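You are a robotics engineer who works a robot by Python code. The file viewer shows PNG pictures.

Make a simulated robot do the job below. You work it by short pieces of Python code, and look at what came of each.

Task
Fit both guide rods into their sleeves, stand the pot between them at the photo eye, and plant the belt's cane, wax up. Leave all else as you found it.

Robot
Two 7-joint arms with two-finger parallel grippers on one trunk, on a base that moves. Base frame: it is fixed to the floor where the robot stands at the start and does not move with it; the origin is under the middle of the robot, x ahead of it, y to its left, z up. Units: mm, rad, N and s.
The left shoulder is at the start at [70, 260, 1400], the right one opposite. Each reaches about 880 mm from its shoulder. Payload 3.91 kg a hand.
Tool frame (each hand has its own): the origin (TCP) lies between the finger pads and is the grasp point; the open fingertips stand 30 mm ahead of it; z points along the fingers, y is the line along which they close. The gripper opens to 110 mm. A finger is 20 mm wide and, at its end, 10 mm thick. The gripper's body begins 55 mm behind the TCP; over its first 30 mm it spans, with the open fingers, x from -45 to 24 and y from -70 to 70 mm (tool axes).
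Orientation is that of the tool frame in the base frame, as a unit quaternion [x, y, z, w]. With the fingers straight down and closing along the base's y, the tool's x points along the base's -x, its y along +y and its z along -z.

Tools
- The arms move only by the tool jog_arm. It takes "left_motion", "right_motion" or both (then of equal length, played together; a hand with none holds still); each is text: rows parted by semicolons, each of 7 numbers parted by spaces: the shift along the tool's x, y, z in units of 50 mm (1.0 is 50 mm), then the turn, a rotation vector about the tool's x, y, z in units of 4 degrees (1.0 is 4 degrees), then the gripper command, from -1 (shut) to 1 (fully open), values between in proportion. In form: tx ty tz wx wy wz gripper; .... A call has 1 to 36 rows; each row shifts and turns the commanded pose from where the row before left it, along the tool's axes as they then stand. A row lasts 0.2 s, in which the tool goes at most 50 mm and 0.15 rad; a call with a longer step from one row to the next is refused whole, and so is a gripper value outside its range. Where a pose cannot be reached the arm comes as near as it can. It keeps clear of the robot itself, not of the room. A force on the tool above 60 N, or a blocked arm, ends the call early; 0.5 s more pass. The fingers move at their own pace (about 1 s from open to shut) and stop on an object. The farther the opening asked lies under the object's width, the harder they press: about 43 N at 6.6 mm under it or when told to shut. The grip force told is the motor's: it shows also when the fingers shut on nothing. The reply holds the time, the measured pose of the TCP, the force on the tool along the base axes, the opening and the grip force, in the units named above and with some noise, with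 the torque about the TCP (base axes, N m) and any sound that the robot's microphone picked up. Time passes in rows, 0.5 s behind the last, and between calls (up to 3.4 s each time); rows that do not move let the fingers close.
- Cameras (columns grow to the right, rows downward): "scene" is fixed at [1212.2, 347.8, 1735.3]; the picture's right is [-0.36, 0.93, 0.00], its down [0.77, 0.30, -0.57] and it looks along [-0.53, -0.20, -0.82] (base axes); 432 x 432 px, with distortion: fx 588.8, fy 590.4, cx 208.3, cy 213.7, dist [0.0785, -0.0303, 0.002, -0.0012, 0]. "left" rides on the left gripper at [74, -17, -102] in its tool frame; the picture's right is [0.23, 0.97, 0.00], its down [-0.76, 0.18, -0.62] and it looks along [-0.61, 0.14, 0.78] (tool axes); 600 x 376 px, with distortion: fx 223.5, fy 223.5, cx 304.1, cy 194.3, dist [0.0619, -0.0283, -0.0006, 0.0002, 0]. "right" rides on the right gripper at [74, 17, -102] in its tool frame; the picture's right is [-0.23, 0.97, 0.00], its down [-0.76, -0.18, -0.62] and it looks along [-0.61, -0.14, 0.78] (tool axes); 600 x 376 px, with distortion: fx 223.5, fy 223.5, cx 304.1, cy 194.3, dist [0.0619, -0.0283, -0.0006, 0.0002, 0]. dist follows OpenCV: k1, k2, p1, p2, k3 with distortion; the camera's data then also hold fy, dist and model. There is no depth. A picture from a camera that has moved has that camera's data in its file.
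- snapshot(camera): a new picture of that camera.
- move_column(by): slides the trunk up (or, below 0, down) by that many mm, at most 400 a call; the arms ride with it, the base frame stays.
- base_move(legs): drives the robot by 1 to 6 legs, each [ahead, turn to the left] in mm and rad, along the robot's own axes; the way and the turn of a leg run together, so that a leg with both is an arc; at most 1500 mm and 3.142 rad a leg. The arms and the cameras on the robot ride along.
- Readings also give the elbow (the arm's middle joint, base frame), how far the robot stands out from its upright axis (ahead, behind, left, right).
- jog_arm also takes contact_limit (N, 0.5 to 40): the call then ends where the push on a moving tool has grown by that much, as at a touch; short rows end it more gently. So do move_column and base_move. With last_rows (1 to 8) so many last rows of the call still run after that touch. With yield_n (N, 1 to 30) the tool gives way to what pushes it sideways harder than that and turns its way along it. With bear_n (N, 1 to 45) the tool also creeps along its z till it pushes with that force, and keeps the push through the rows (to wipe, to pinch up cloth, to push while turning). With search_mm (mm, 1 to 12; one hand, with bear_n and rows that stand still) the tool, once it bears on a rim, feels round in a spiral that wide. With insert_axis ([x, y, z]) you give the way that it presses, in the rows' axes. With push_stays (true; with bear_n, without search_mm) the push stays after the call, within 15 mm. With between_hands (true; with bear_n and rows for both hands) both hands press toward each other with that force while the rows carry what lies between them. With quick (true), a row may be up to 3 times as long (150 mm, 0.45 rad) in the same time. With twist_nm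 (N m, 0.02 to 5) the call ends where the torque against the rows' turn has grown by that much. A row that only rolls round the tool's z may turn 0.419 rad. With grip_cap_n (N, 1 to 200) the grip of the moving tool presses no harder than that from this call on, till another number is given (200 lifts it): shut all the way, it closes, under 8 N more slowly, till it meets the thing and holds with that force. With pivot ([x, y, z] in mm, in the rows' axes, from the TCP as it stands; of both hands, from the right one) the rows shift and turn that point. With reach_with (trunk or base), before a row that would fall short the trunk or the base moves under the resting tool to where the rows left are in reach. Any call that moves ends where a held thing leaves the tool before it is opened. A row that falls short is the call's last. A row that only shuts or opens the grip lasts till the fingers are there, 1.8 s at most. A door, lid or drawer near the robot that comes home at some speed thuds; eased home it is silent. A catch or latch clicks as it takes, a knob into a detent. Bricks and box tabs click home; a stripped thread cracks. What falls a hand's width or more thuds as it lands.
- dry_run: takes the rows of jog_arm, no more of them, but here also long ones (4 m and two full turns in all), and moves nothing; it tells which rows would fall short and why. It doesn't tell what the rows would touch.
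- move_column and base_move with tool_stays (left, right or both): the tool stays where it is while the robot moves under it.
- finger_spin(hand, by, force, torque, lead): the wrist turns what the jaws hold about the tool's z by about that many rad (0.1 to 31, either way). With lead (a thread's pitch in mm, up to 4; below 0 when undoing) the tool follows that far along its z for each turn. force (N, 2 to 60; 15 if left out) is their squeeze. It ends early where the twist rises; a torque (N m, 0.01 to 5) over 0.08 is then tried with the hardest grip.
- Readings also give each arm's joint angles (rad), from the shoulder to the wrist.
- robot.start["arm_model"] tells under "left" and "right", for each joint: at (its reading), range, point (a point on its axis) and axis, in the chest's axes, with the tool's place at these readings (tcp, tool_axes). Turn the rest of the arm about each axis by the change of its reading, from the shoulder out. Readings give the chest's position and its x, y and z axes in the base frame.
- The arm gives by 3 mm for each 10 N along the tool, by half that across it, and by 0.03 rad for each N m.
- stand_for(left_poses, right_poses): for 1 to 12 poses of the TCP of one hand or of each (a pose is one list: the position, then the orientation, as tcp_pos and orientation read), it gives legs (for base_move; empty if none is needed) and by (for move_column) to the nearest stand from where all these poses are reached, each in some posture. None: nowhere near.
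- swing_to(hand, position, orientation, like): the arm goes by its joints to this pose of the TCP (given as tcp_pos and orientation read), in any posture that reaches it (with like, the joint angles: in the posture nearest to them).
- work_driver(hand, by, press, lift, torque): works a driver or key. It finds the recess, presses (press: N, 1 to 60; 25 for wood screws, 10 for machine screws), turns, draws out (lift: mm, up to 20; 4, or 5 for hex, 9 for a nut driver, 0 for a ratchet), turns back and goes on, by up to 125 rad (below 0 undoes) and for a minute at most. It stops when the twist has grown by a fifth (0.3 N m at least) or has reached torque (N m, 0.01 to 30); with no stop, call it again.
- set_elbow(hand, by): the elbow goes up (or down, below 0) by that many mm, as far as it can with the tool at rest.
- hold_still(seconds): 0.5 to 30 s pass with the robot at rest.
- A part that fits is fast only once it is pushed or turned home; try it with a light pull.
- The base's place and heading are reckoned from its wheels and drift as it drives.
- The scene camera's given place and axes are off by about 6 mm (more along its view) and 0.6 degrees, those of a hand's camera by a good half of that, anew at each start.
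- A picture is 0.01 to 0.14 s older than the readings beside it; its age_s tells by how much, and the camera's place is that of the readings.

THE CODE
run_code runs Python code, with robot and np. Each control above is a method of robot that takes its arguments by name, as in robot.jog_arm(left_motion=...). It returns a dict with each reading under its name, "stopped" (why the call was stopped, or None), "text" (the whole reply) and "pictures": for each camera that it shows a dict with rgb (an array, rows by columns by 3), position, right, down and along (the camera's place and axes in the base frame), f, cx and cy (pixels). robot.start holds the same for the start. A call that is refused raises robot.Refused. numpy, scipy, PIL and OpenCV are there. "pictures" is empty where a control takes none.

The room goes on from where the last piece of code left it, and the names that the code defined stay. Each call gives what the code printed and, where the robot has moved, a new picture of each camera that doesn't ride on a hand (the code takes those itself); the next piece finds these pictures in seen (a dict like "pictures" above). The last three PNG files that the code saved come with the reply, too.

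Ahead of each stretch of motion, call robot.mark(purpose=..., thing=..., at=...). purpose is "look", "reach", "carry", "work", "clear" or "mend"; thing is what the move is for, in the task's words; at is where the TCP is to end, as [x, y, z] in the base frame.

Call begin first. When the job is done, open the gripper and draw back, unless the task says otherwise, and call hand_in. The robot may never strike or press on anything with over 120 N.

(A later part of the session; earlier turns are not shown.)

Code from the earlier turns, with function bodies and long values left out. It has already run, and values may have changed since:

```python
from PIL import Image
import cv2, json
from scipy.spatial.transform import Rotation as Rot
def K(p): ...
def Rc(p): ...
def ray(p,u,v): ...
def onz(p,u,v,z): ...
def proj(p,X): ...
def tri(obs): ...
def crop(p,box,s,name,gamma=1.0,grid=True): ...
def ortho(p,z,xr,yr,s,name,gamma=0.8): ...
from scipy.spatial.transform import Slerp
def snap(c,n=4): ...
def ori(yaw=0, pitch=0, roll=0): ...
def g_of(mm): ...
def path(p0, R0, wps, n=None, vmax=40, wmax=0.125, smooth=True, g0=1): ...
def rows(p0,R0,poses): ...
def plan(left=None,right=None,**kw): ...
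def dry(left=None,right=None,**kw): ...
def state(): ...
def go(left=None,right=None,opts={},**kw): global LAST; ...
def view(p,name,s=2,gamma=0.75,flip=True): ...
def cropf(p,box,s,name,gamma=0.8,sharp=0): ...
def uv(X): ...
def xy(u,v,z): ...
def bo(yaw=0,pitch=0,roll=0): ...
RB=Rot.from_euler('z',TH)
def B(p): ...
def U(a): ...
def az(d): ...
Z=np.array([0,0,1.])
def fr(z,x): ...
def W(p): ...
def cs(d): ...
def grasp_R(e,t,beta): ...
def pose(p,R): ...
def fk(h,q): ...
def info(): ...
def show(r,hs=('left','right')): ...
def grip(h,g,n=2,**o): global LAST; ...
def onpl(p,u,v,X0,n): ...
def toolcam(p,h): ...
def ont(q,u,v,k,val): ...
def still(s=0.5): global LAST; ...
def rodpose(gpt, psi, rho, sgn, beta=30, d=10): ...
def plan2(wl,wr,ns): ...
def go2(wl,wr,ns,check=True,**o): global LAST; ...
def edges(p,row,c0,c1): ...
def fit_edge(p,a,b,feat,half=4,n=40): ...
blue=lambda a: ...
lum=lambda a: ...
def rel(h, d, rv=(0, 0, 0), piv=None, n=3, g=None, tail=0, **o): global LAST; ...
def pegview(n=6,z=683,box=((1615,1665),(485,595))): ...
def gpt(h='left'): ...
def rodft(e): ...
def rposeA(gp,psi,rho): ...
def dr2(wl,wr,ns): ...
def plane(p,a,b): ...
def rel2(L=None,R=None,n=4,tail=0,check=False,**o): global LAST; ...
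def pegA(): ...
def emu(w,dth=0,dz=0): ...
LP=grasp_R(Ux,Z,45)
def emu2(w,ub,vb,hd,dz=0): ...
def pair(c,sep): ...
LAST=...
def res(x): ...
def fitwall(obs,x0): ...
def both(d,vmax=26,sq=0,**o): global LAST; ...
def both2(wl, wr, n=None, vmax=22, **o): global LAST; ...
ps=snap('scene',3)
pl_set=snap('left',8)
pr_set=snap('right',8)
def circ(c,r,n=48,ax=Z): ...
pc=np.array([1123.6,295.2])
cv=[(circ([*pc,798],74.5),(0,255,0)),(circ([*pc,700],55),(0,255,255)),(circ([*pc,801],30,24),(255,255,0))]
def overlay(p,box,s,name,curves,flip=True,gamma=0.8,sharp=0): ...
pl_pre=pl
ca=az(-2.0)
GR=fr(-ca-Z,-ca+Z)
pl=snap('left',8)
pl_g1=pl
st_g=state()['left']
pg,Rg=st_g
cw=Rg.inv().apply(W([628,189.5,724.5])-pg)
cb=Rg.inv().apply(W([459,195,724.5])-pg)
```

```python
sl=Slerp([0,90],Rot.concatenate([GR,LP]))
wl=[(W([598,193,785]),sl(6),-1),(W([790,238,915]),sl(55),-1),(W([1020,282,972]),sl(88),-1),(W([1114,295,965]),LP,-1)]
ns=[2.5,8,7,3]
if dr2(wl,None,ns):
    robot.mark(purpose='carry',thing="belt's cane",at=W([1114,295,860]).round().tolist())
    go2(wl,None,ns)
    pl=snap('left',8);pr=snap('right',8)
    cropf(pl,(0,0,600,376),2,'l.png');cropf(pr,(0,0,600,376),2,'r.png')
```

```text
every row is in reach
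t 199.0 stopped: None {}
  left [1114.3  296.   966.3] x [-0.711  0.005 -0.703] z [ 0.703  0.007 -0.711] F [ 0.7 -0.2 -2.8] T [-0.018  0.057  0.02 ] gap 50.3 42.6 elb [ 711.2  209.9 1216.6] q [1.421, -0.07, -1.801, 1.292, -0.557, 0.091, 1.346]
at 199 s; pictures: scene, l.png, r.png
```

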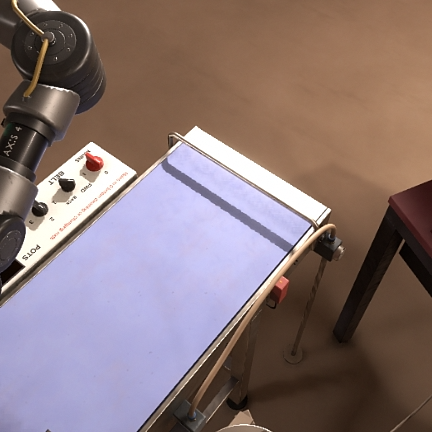

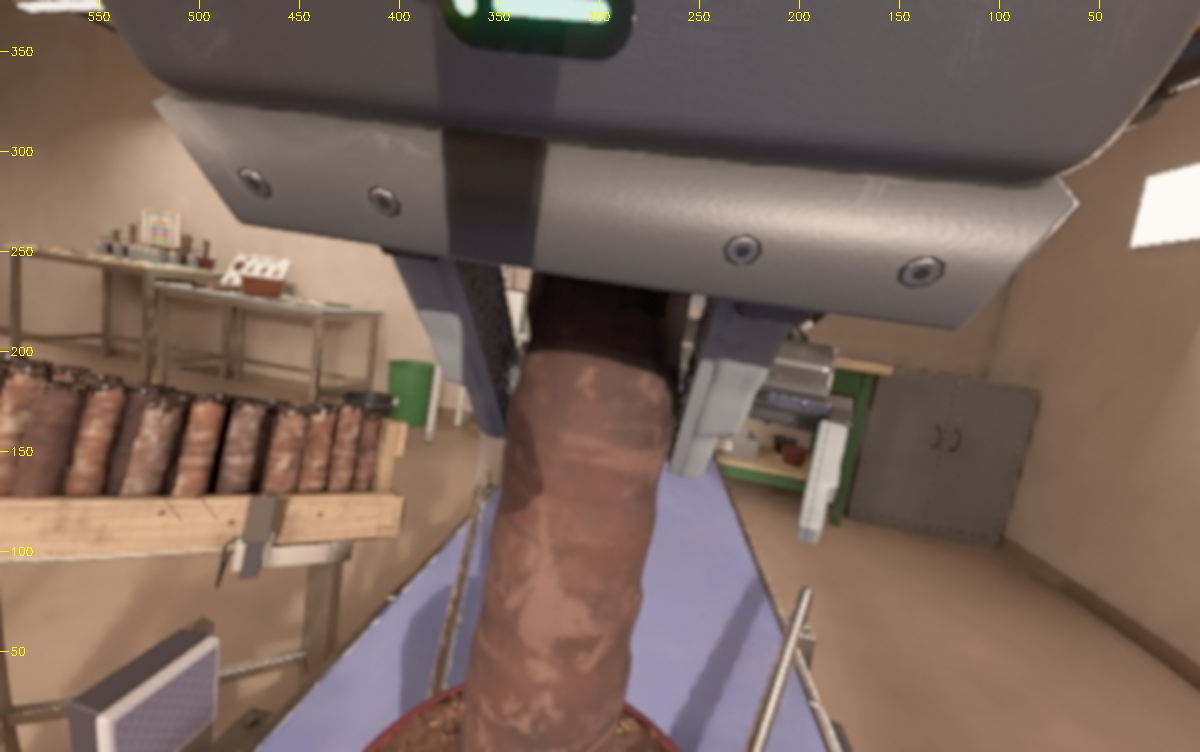

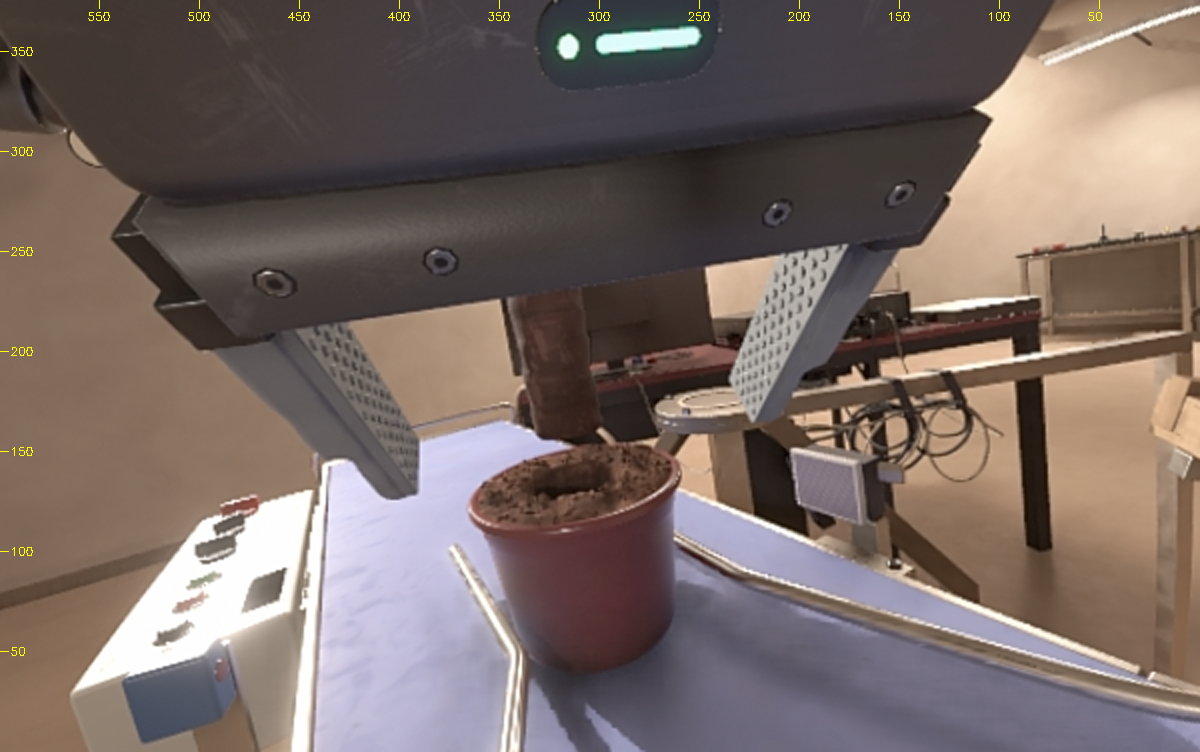

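```python
pl_a=pl;pr_a=pr
p,R=state()['left']
A=uv(p+R.apply(cw));Bb=uv(p+R.apply(cb));print(A,Bb)
cv2_=[(circ(Bb+(A-Bb)*t,24.5,24),(0,255,0)) for t in (0,0.25,0.5)]+[(circ([*pc,801],30,24),(255,255,0))]
overlay(pr_a,(260,105,370,235),7,'r.png',cv2_,gamma=0.65)
a=crop(pl_g1,(240,0,390,240),3,'t.png',0.7);b=crop(pl_a,(240,0,390,240),3,'t.png',0.7)
Image.fromarray(np.hstack([a,b])).save('t.png')
# texture shift
def shift(p0,p1,box,m=10):
    x0,y0,x1,y1=box
    f=lambda p:(lambda g:g-cv2.GaussianBlur(g,(0,0),6))(np.log(p['rgb'][...,0].astype('f4')+5))
    g0,g1=f(p0),f(p1);r=cv2.matchTemplate(g1[max(y0-m,0):y1+m,x0-m:x1+m],g0[y0:y1,x0:x1],cv2.TM_CCOEFF_NORMED)
    r2=cv2.resize(r,None,fx=10,fy=10,interpolation=cv2.INTER_CUBIC);j,i=np.unravel_index(r2.argmax(),r2.shape)
    return round((i+.5)/10-.5-m,1),round((j+.5)/10-.5-(y0-max(y0-m,0)),1),round(float(r2.max()),2)
for box in [(305,10,355,35),(297,42,345,85),(290,95,340,135),(280,130,335,165),(275,178,325,200)]: print(box,shift(pl_g1,pl_a,box))
```

```text
[1123.8  296.8 1002.8] [1123.5  297.8  833.7]
(305, 10, 355, 35) (np.float64(-0.2), np.float64(-0.2), 0.96)
(297, 42, 345, 85) (np.float64(-0.3), np.float64(0.2), 0.86)
(290, 95, 340, 135) (np.float64(-0.2), np.float64(-0.2), 0.47)
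(280, 130, 335, 165) (np.float64(-5.6), np.float64(-0.2), 0.62)
(275, 178, 325, 200) (np.float64(0.4), np.float64(-10.4), 0.32)
at 199 s; pictures: r.png, t.png
```

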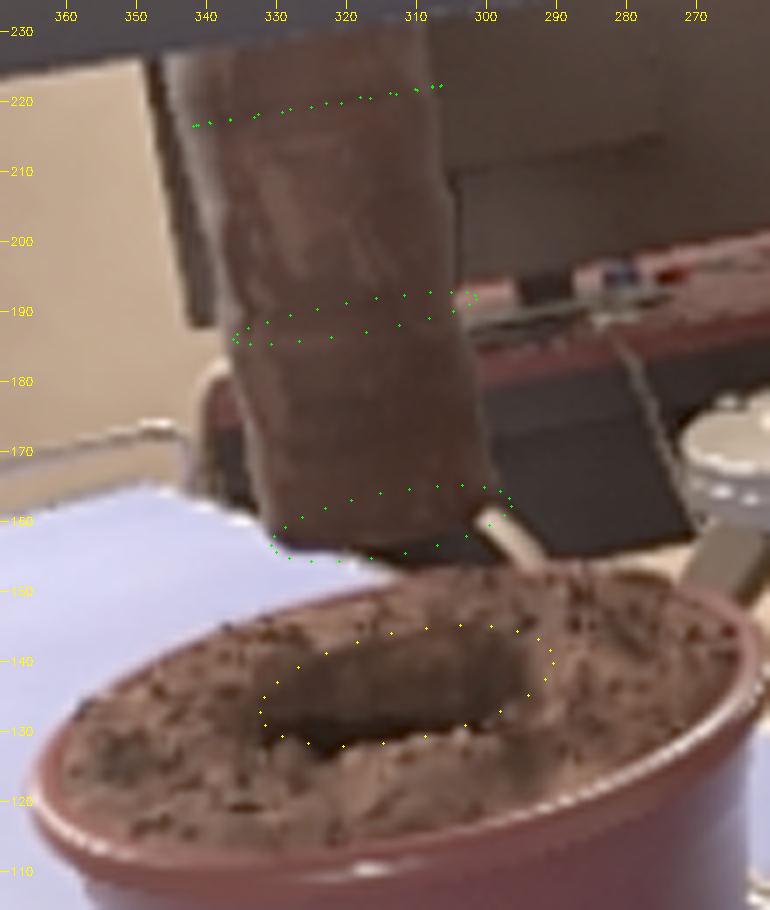

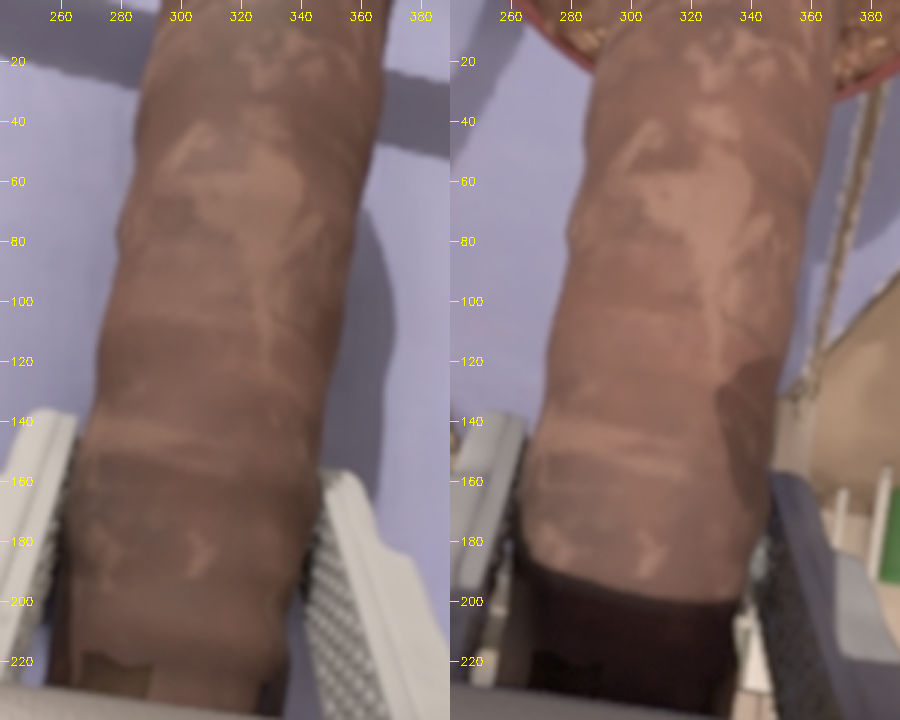

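```python
robot.mark(purpose='carry',thing="belt's cane",at=W([1114,294.5,850]).round().tolist())
go2([(W([1114.3,294.7,940]),LP,-1),(W([1114.3,294.7,842]),LP,-1)],None,[3,12],contact_limit=10)
pl=snap('left',8);pr=snap('right',8)
cropf(pl,(0,0,600,376),2,'l.png');overlay(pr,(240,25,390,235),4.5,'r.png',cv,gamma=0.7)
```

```text
t 204.5 stopped: stopped in row 16 (left hand): the force on the tool changed by as much as was asked; the commanded pose now lies on the row's line, as far along as the tool got {'stopped in row 16 (left hand)': "the force on the tool changed by as much as was asked; the commanded pose now lies on the row's line, as far along as the tool got"}
  left [1115.4  293.5  855.6] x [-0.7   -0.004 -0.714] z [ 0.714 -0.002 -0.7  ] F [ 0.1  0.3 -0.5] T [-0.001 -0.095  0.01 ] gap 50.3 43.0 elb [ 741.   185.7 1137.6] q [1.208, -0.134, -1.873, 1.031, -0.452, 0.154, 1.154]
at 205 s; pictures: scene, l.png, r.png
```

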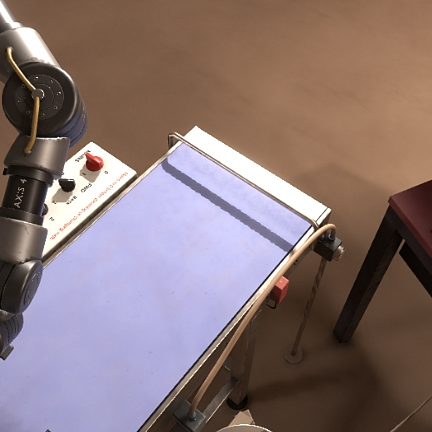

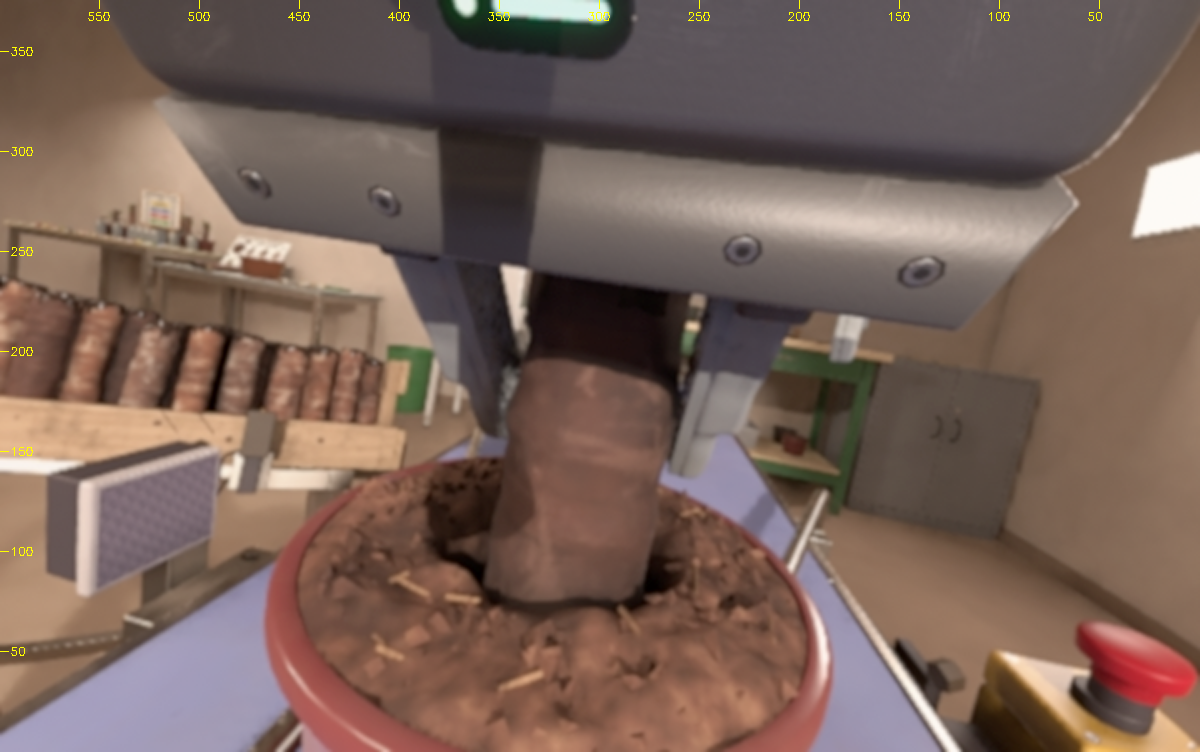

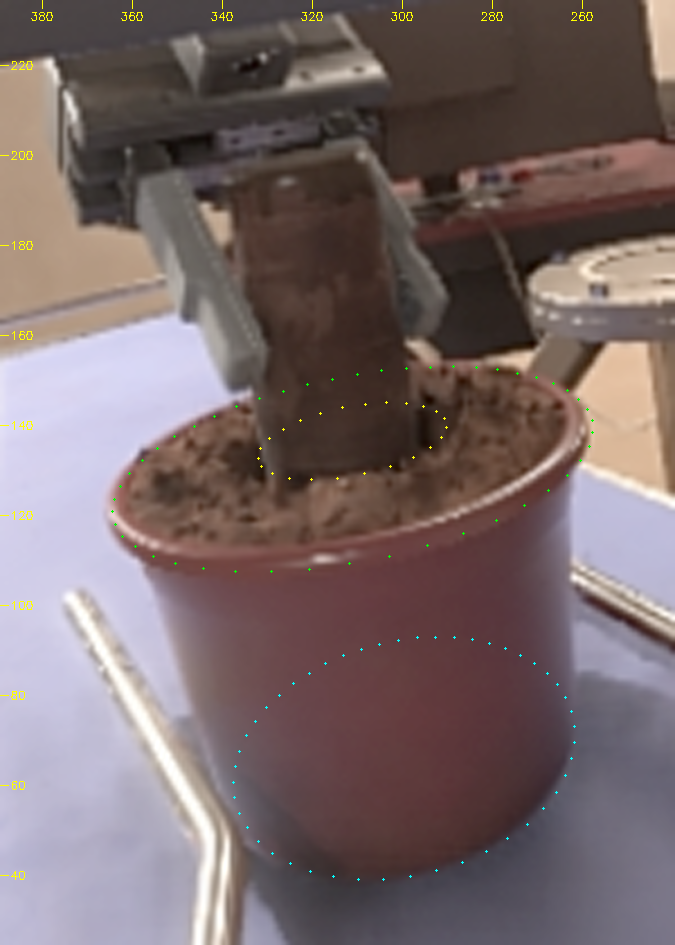

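```python
robot.mark(purpose='work',thing="belt's cane",at=W([1115,294,852]).round().tolist())
rel('left',[0,0,-12],n=8,contact_limit=20)
print(LAST['text'][:900])
pl=snap('left',8);pr=snap('right',8)
cropf(pl,(0,0,600,376),2,'l.png');overlay(pr,(240,25,390,235),4.5,'r.png',cv,gamma=0.7)
```

```text
t 206.6 stopped: stopped in row 8 (left hand): the force on the tool changed by as much as was asked; the commanded pose now lies on the row's line, as far along as the tool got {'stopped in row 8 (left hand)': "the force on the tool changed by as much as was asked; the commanded pose now lies on the row's line, as far along as the tool got"}
  left [1115.3  293.5  855.6] x [-0.702 -0.005 -0.712] z [ 0.712 -0.004 -0.702] F [-0.3  0.7  0.1] T [ 0.05  -0.089  0.01 ] gap 50.3 42.9 elb [ 733.2  182.7 1138.7] q [1.206, -0.134, -1.868, 1.033, -0.457, 0.15, 1.15]
t: 206.6
left_tcp_pos: [1151.5, -63.5, 855.6]
left_orientation: [0.142, 0.912, -0.063, 0.381]
left_force: [-0.1, 0.8, 0.1]
left_ft_torque: [0.02, -0.1, 0.01]
left_finger_gap: 50.3
left_grasp_force: 42.9
left_joint angles: [1.206, -0.134, -1.868, 1.033, -0.457, 0.15, 1.15]
left_elbow: [753.9, -51.5, 1138.7]
right_tcp_pos: [1302.3, -179.2, 896.5]
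right_orientation: [0.874, -0.297, -0.365, -0.125]
right_force: [-0.2, -0.6, -0.6]
right_ft_torque: [-0.02, -0.01, -0.01]
right_finger_gap: 110.2
right_grasp_force: 0.0
right_joint angles: [1.194, 1.302, -1.82, 1.794, -0.408, 0.328, 0.838]
right_elbow: [1456.1, -492.3, 1229.7]
left joints allow a turn about the tool's z of: [4.712, -2.793]
trunk travel left (down, up): [-791.0, 149.0]
robot x, y, heading: [812.4, -498.5, 1.281]
stands out: [571.0, 284.0, 324.0, 687.0]
chest position: [812.7, -497.6, 1281.0]
chest axes: [[0.2852, 0.9585, -0.0001],
at 207 s; pictures: scene, l.png, r.png
```

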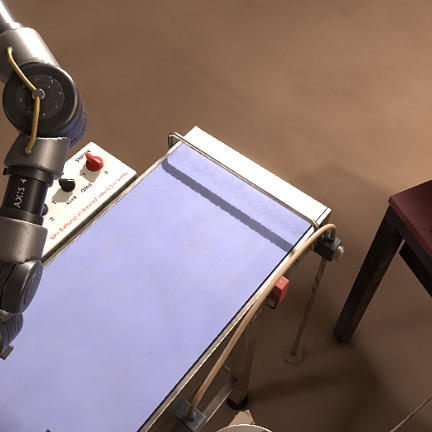

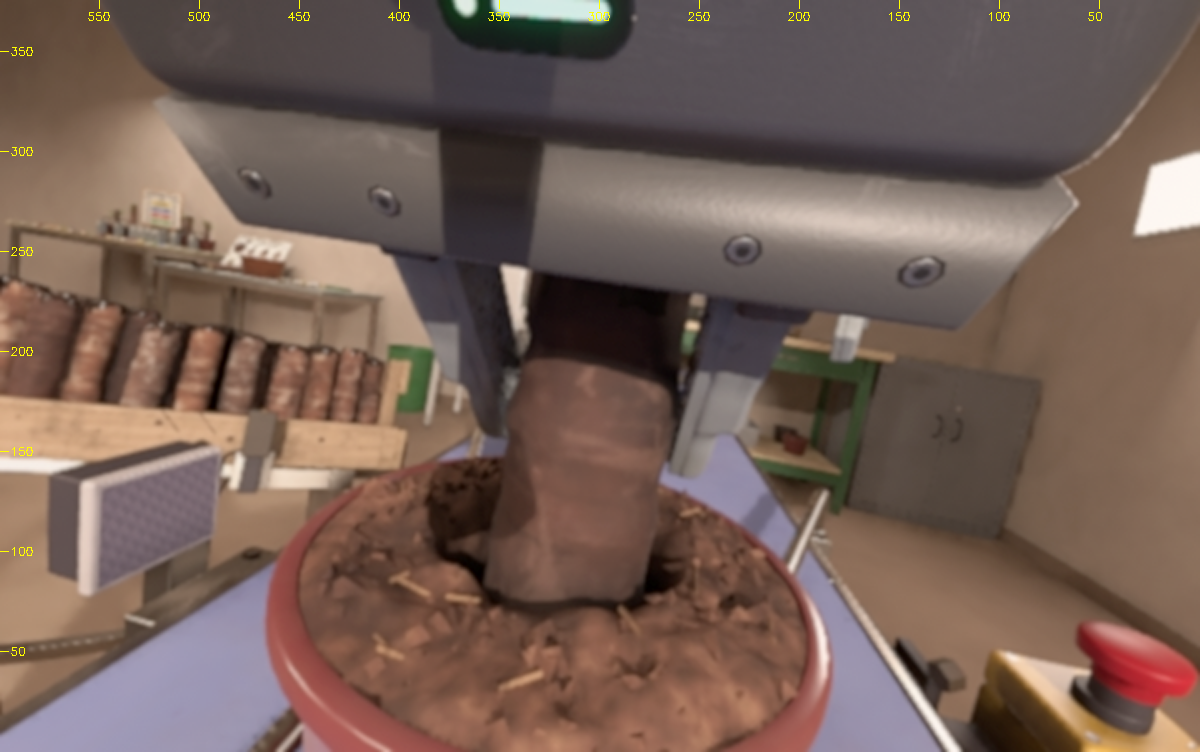

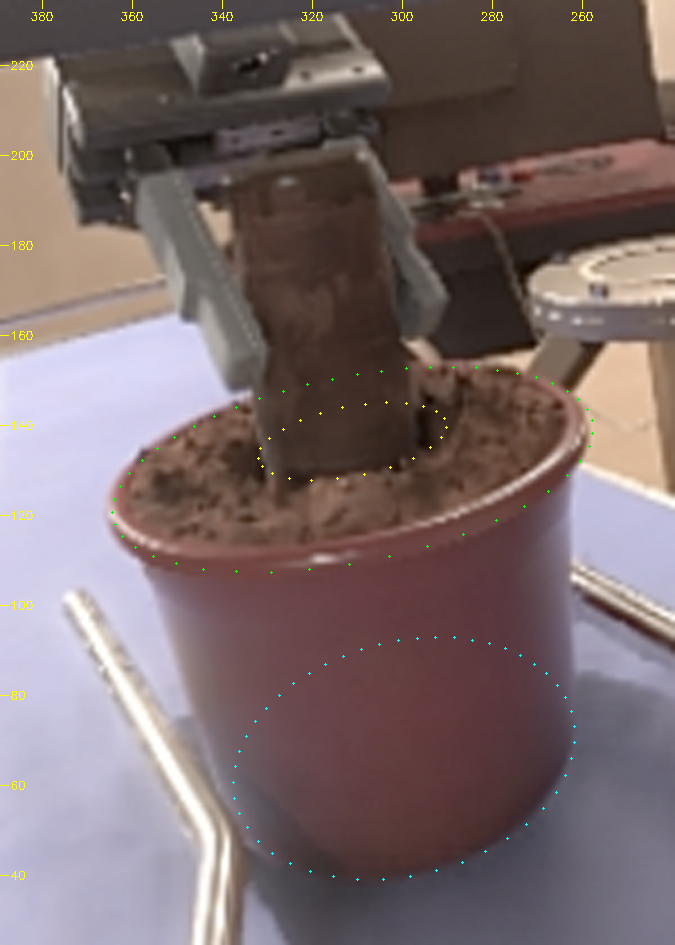

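```python
rs=[robot.snapshot(camera='scene') for i in range(30)]
print([k for k in rs[0].keys()][:12])
if 'left_force' in rs[0]:
    F=np.array([r['left_force'] for r in rs]);T=np.array([r['left_ft_torque'] for r in rs])
    print(RB.inv().apply(F.mean(0)).round(2),F.std(0).round(2),RB.inv().apply(T.mean(0)).round(3),T.std(0).round(3),rs[-1]['t'])
    Rm=Rot.from_quat([r['left_orientation'] for r in rs]).mean();pm=np.mean([r['left_tcp_pos'] for r in rs],0)
    print('wax',uv(pm+Rm.apply(cw)),'foot',uv(pm+Rm.apply(cb)))
pl=snap('left',10)
cropf(pl,(230,40,420,200),6,'l.png',0.6,sharp=1.0)
for box in [(290,95,340,135),(280,130,325,165),(275,172,325,190)]: print(box,shift(pl_a,pl,box,5))
```

```text
['stopped', 'text', 'taken', 'pictures']
(290, 95, 340, 135) (np.float64(-0.5), np.float64(-0.3), 0.58)
(280, 130, 325, 165) (np.float64(-0.5), np.float64(0.7), 0.94)
(275, 172, 325, 190) (np.float64(0.3), np.float64(-3.4), 0.91)
at 207 s; pictures: l.png
```

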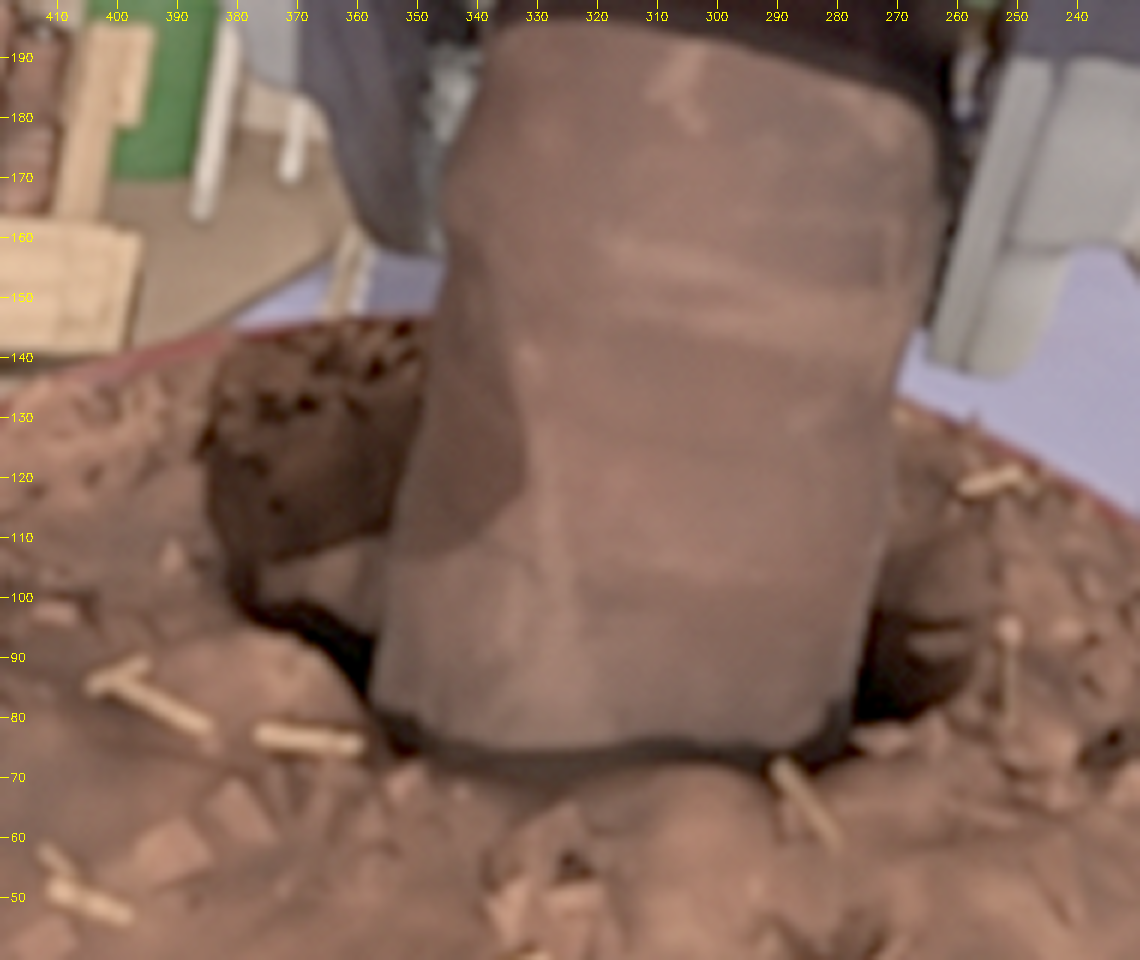

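```python
robot.mark(purpose='clear',thing="belt's cane",at=W([975,280,965]).round().tolist())
grip('left',g_of(90),1)
go2([(W([1060,293.5,910]),LP,g_of(100)),(W([975,280,965]),LP,1)],None,[3,3])
pl=snap('left',8);pr=snap('right',8)
cropf(pl,(0,0,600,376),2,'l.png');cropf(pr,(0,0,600,376),2,'r.png');
cv3=cv[:2]+[(circ([*pc,z],24.5,24),(255,255,0)) for z in (810,850,892)]
overlay(pr,(240,25,390,235),4.5,'r2.png',cv3,gamma=0.7)
```

```text
t 207.6 stopped: None {'left_mean force': [-0.64, 0.06, 0.32], 'right_mean force': [-0.05, 0.19, -0.02]}
  left [1114.3  293.1  855.1] x [-0.704 -0.004 -0.71 ] z [ 0.71  -0.001 -0.704] F [-0.1 -0.3 -0.1] T [ 0.019  0.006 -0.03 ] gap 90.3 0.1 elb [ 733.2  182.7 1138.7] q [1.203, -0.134, -1.868, 1.03, -0.456, 0.148, 1.147]
t 209.6 stopped: None {}
  left [976.7 278.2 963.7] x [-0.706  0.004 -0.708] z [ 0.708  0.002 -0.706] F [-0.1 -0.3  0. ] T [-0.032  0.     0.01 ] gap 109.1 0.1 elb [ 571.   203.4 1214.1] q [1.405, 0.304, -1.775, 1.665, -0.569, 0.035, 1.271]
at 210 s; pictures: scene, l.png, r.png, r2.png
```

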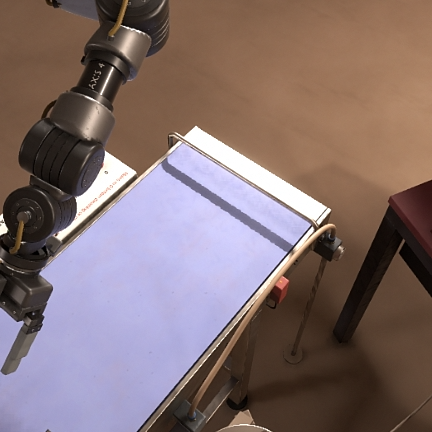

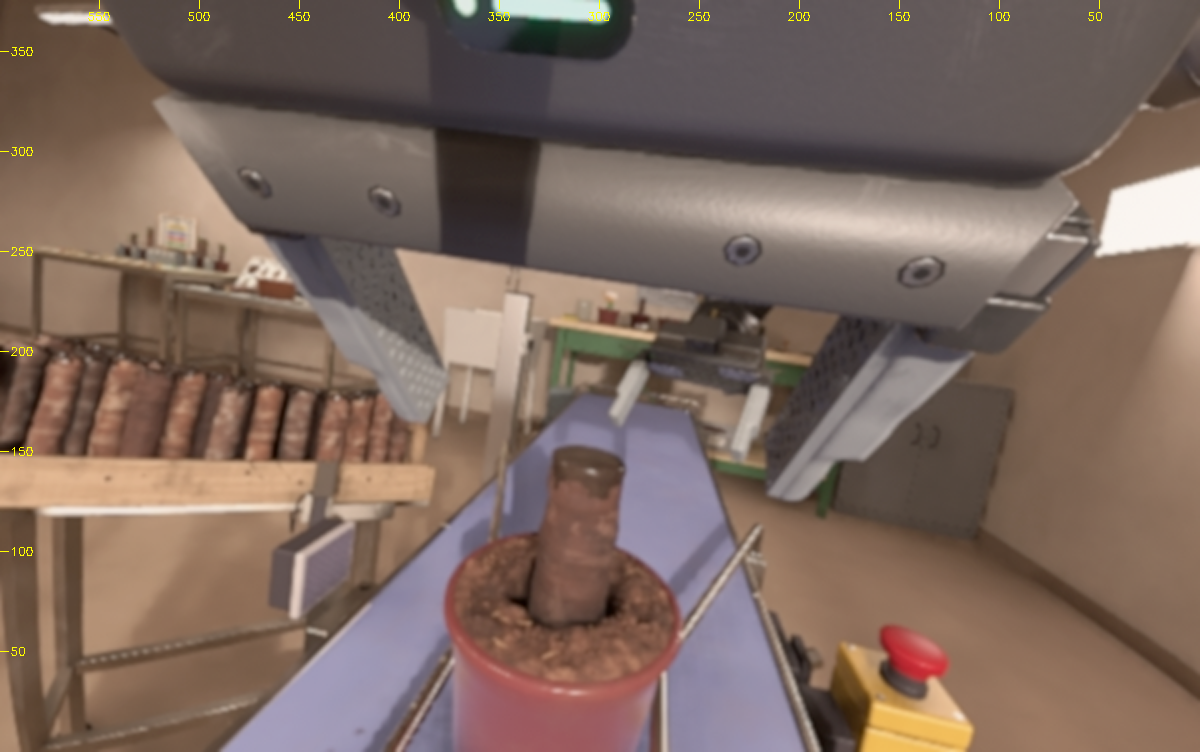

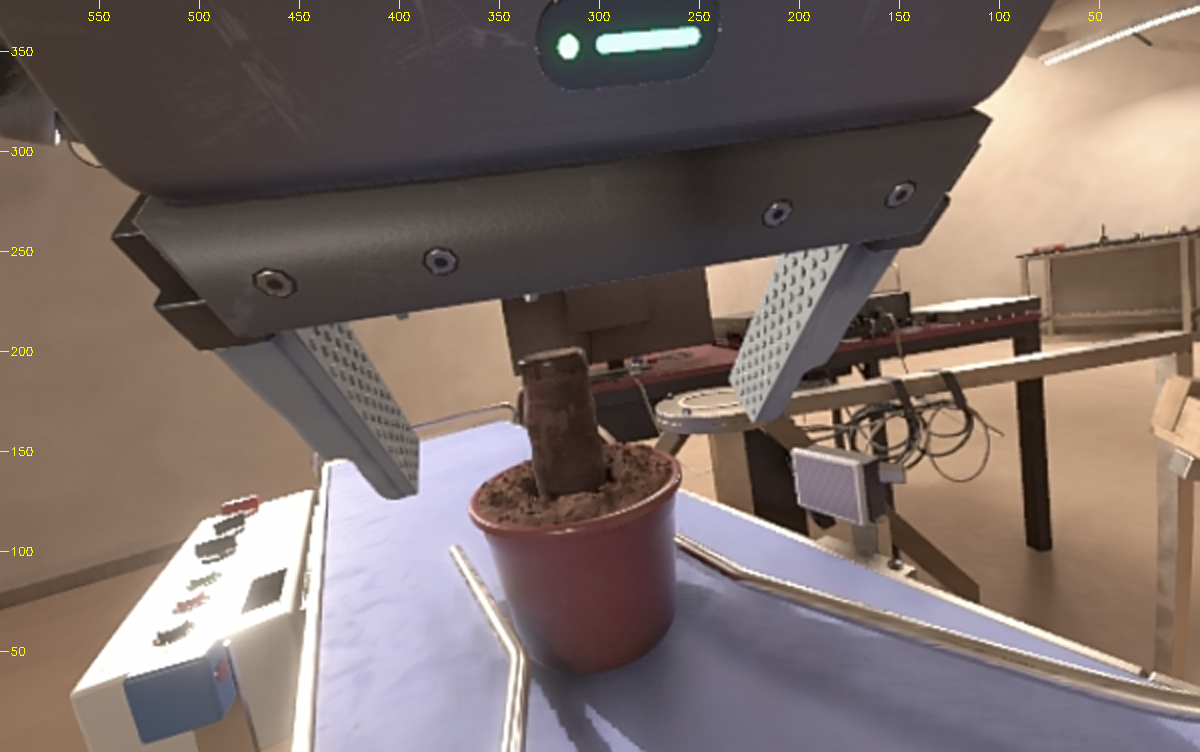

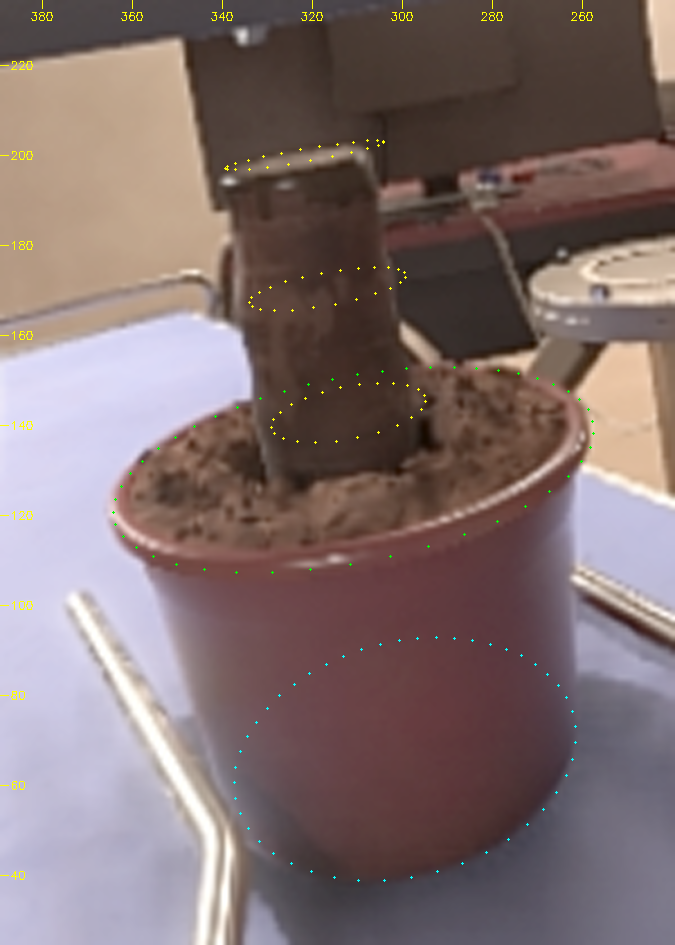

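```python
pl=snap('left',12);pr=snap('right',12)
beam=[np.array([1072,74,744])+t*np.array([99,425,-2]) for t in np.linspace(0,1,60)]
tails=[[u,v,728] for u in np.linspace(1005,1160,12) for v in (221,369)]
overlay(pr,(0,0,520,220),2.4,'r.png',[(beam,(255,0,0)),(tails,(0,255,0)),([[*pc,743]],(255,255,0))],gamma=0.8)
overlay(pl,(180,0,480,170),4,'l.png',cv3+[(beam,(255,0,0)),(tails,(0,255,0))],gamma=0.8,sharp=1.0)
print(tri([(B(pl_set),95,64),(B(pr_set),488,36)]),tri([(B(pl_set),423,161),(B(pr_set),187,132)]))
info()
```

```text
(array([1083.6,   78.4,  746.2]), [1.7, 1.7]) (array([1168.3,  498.5,  737.9]), [0.1, 0.1])
base [ 926.3 -224.8    0. ] 91.3 chest z 1280.8
left [976.7 278.2 963.7] x [-0.706  0.004 -0.708] z [ 0.708  0.002 -0.706] F [-0.1 -0.3  0. ] T [-0.032  0.     0.01 ] gap 109.1 0.1
right [1294.1  229.6  896.6] x [ 0.661 -0.235 -0.713] z [-0.67   0.243 -0.702] F [ 0.4 -0.6 -0.2] T [ 0.031 -0.032  0.   ] gap 110.2 0.0
at 210 s; pictures: r.png, l.png
```

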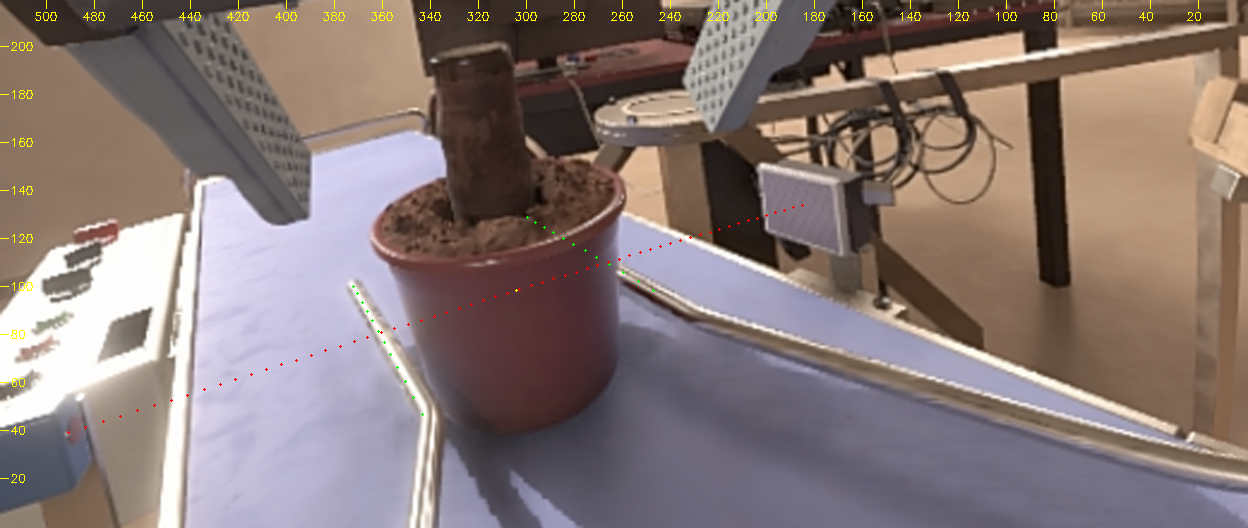

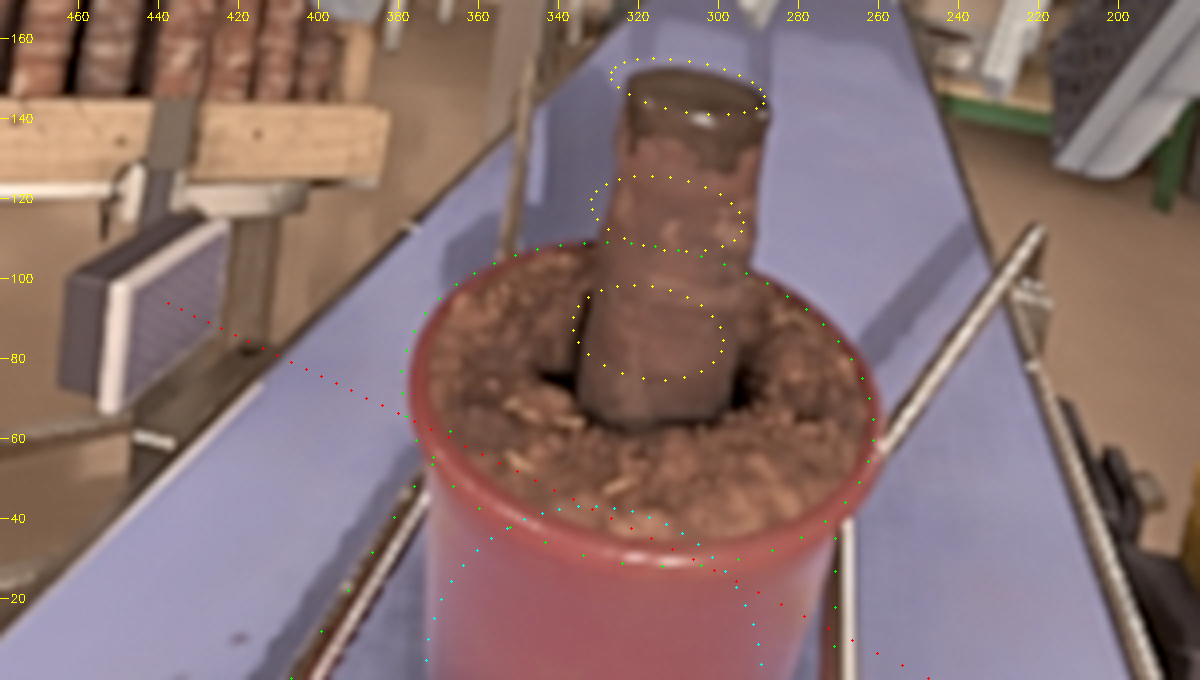

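Request:
hand_in()

```text
Handed in.
```

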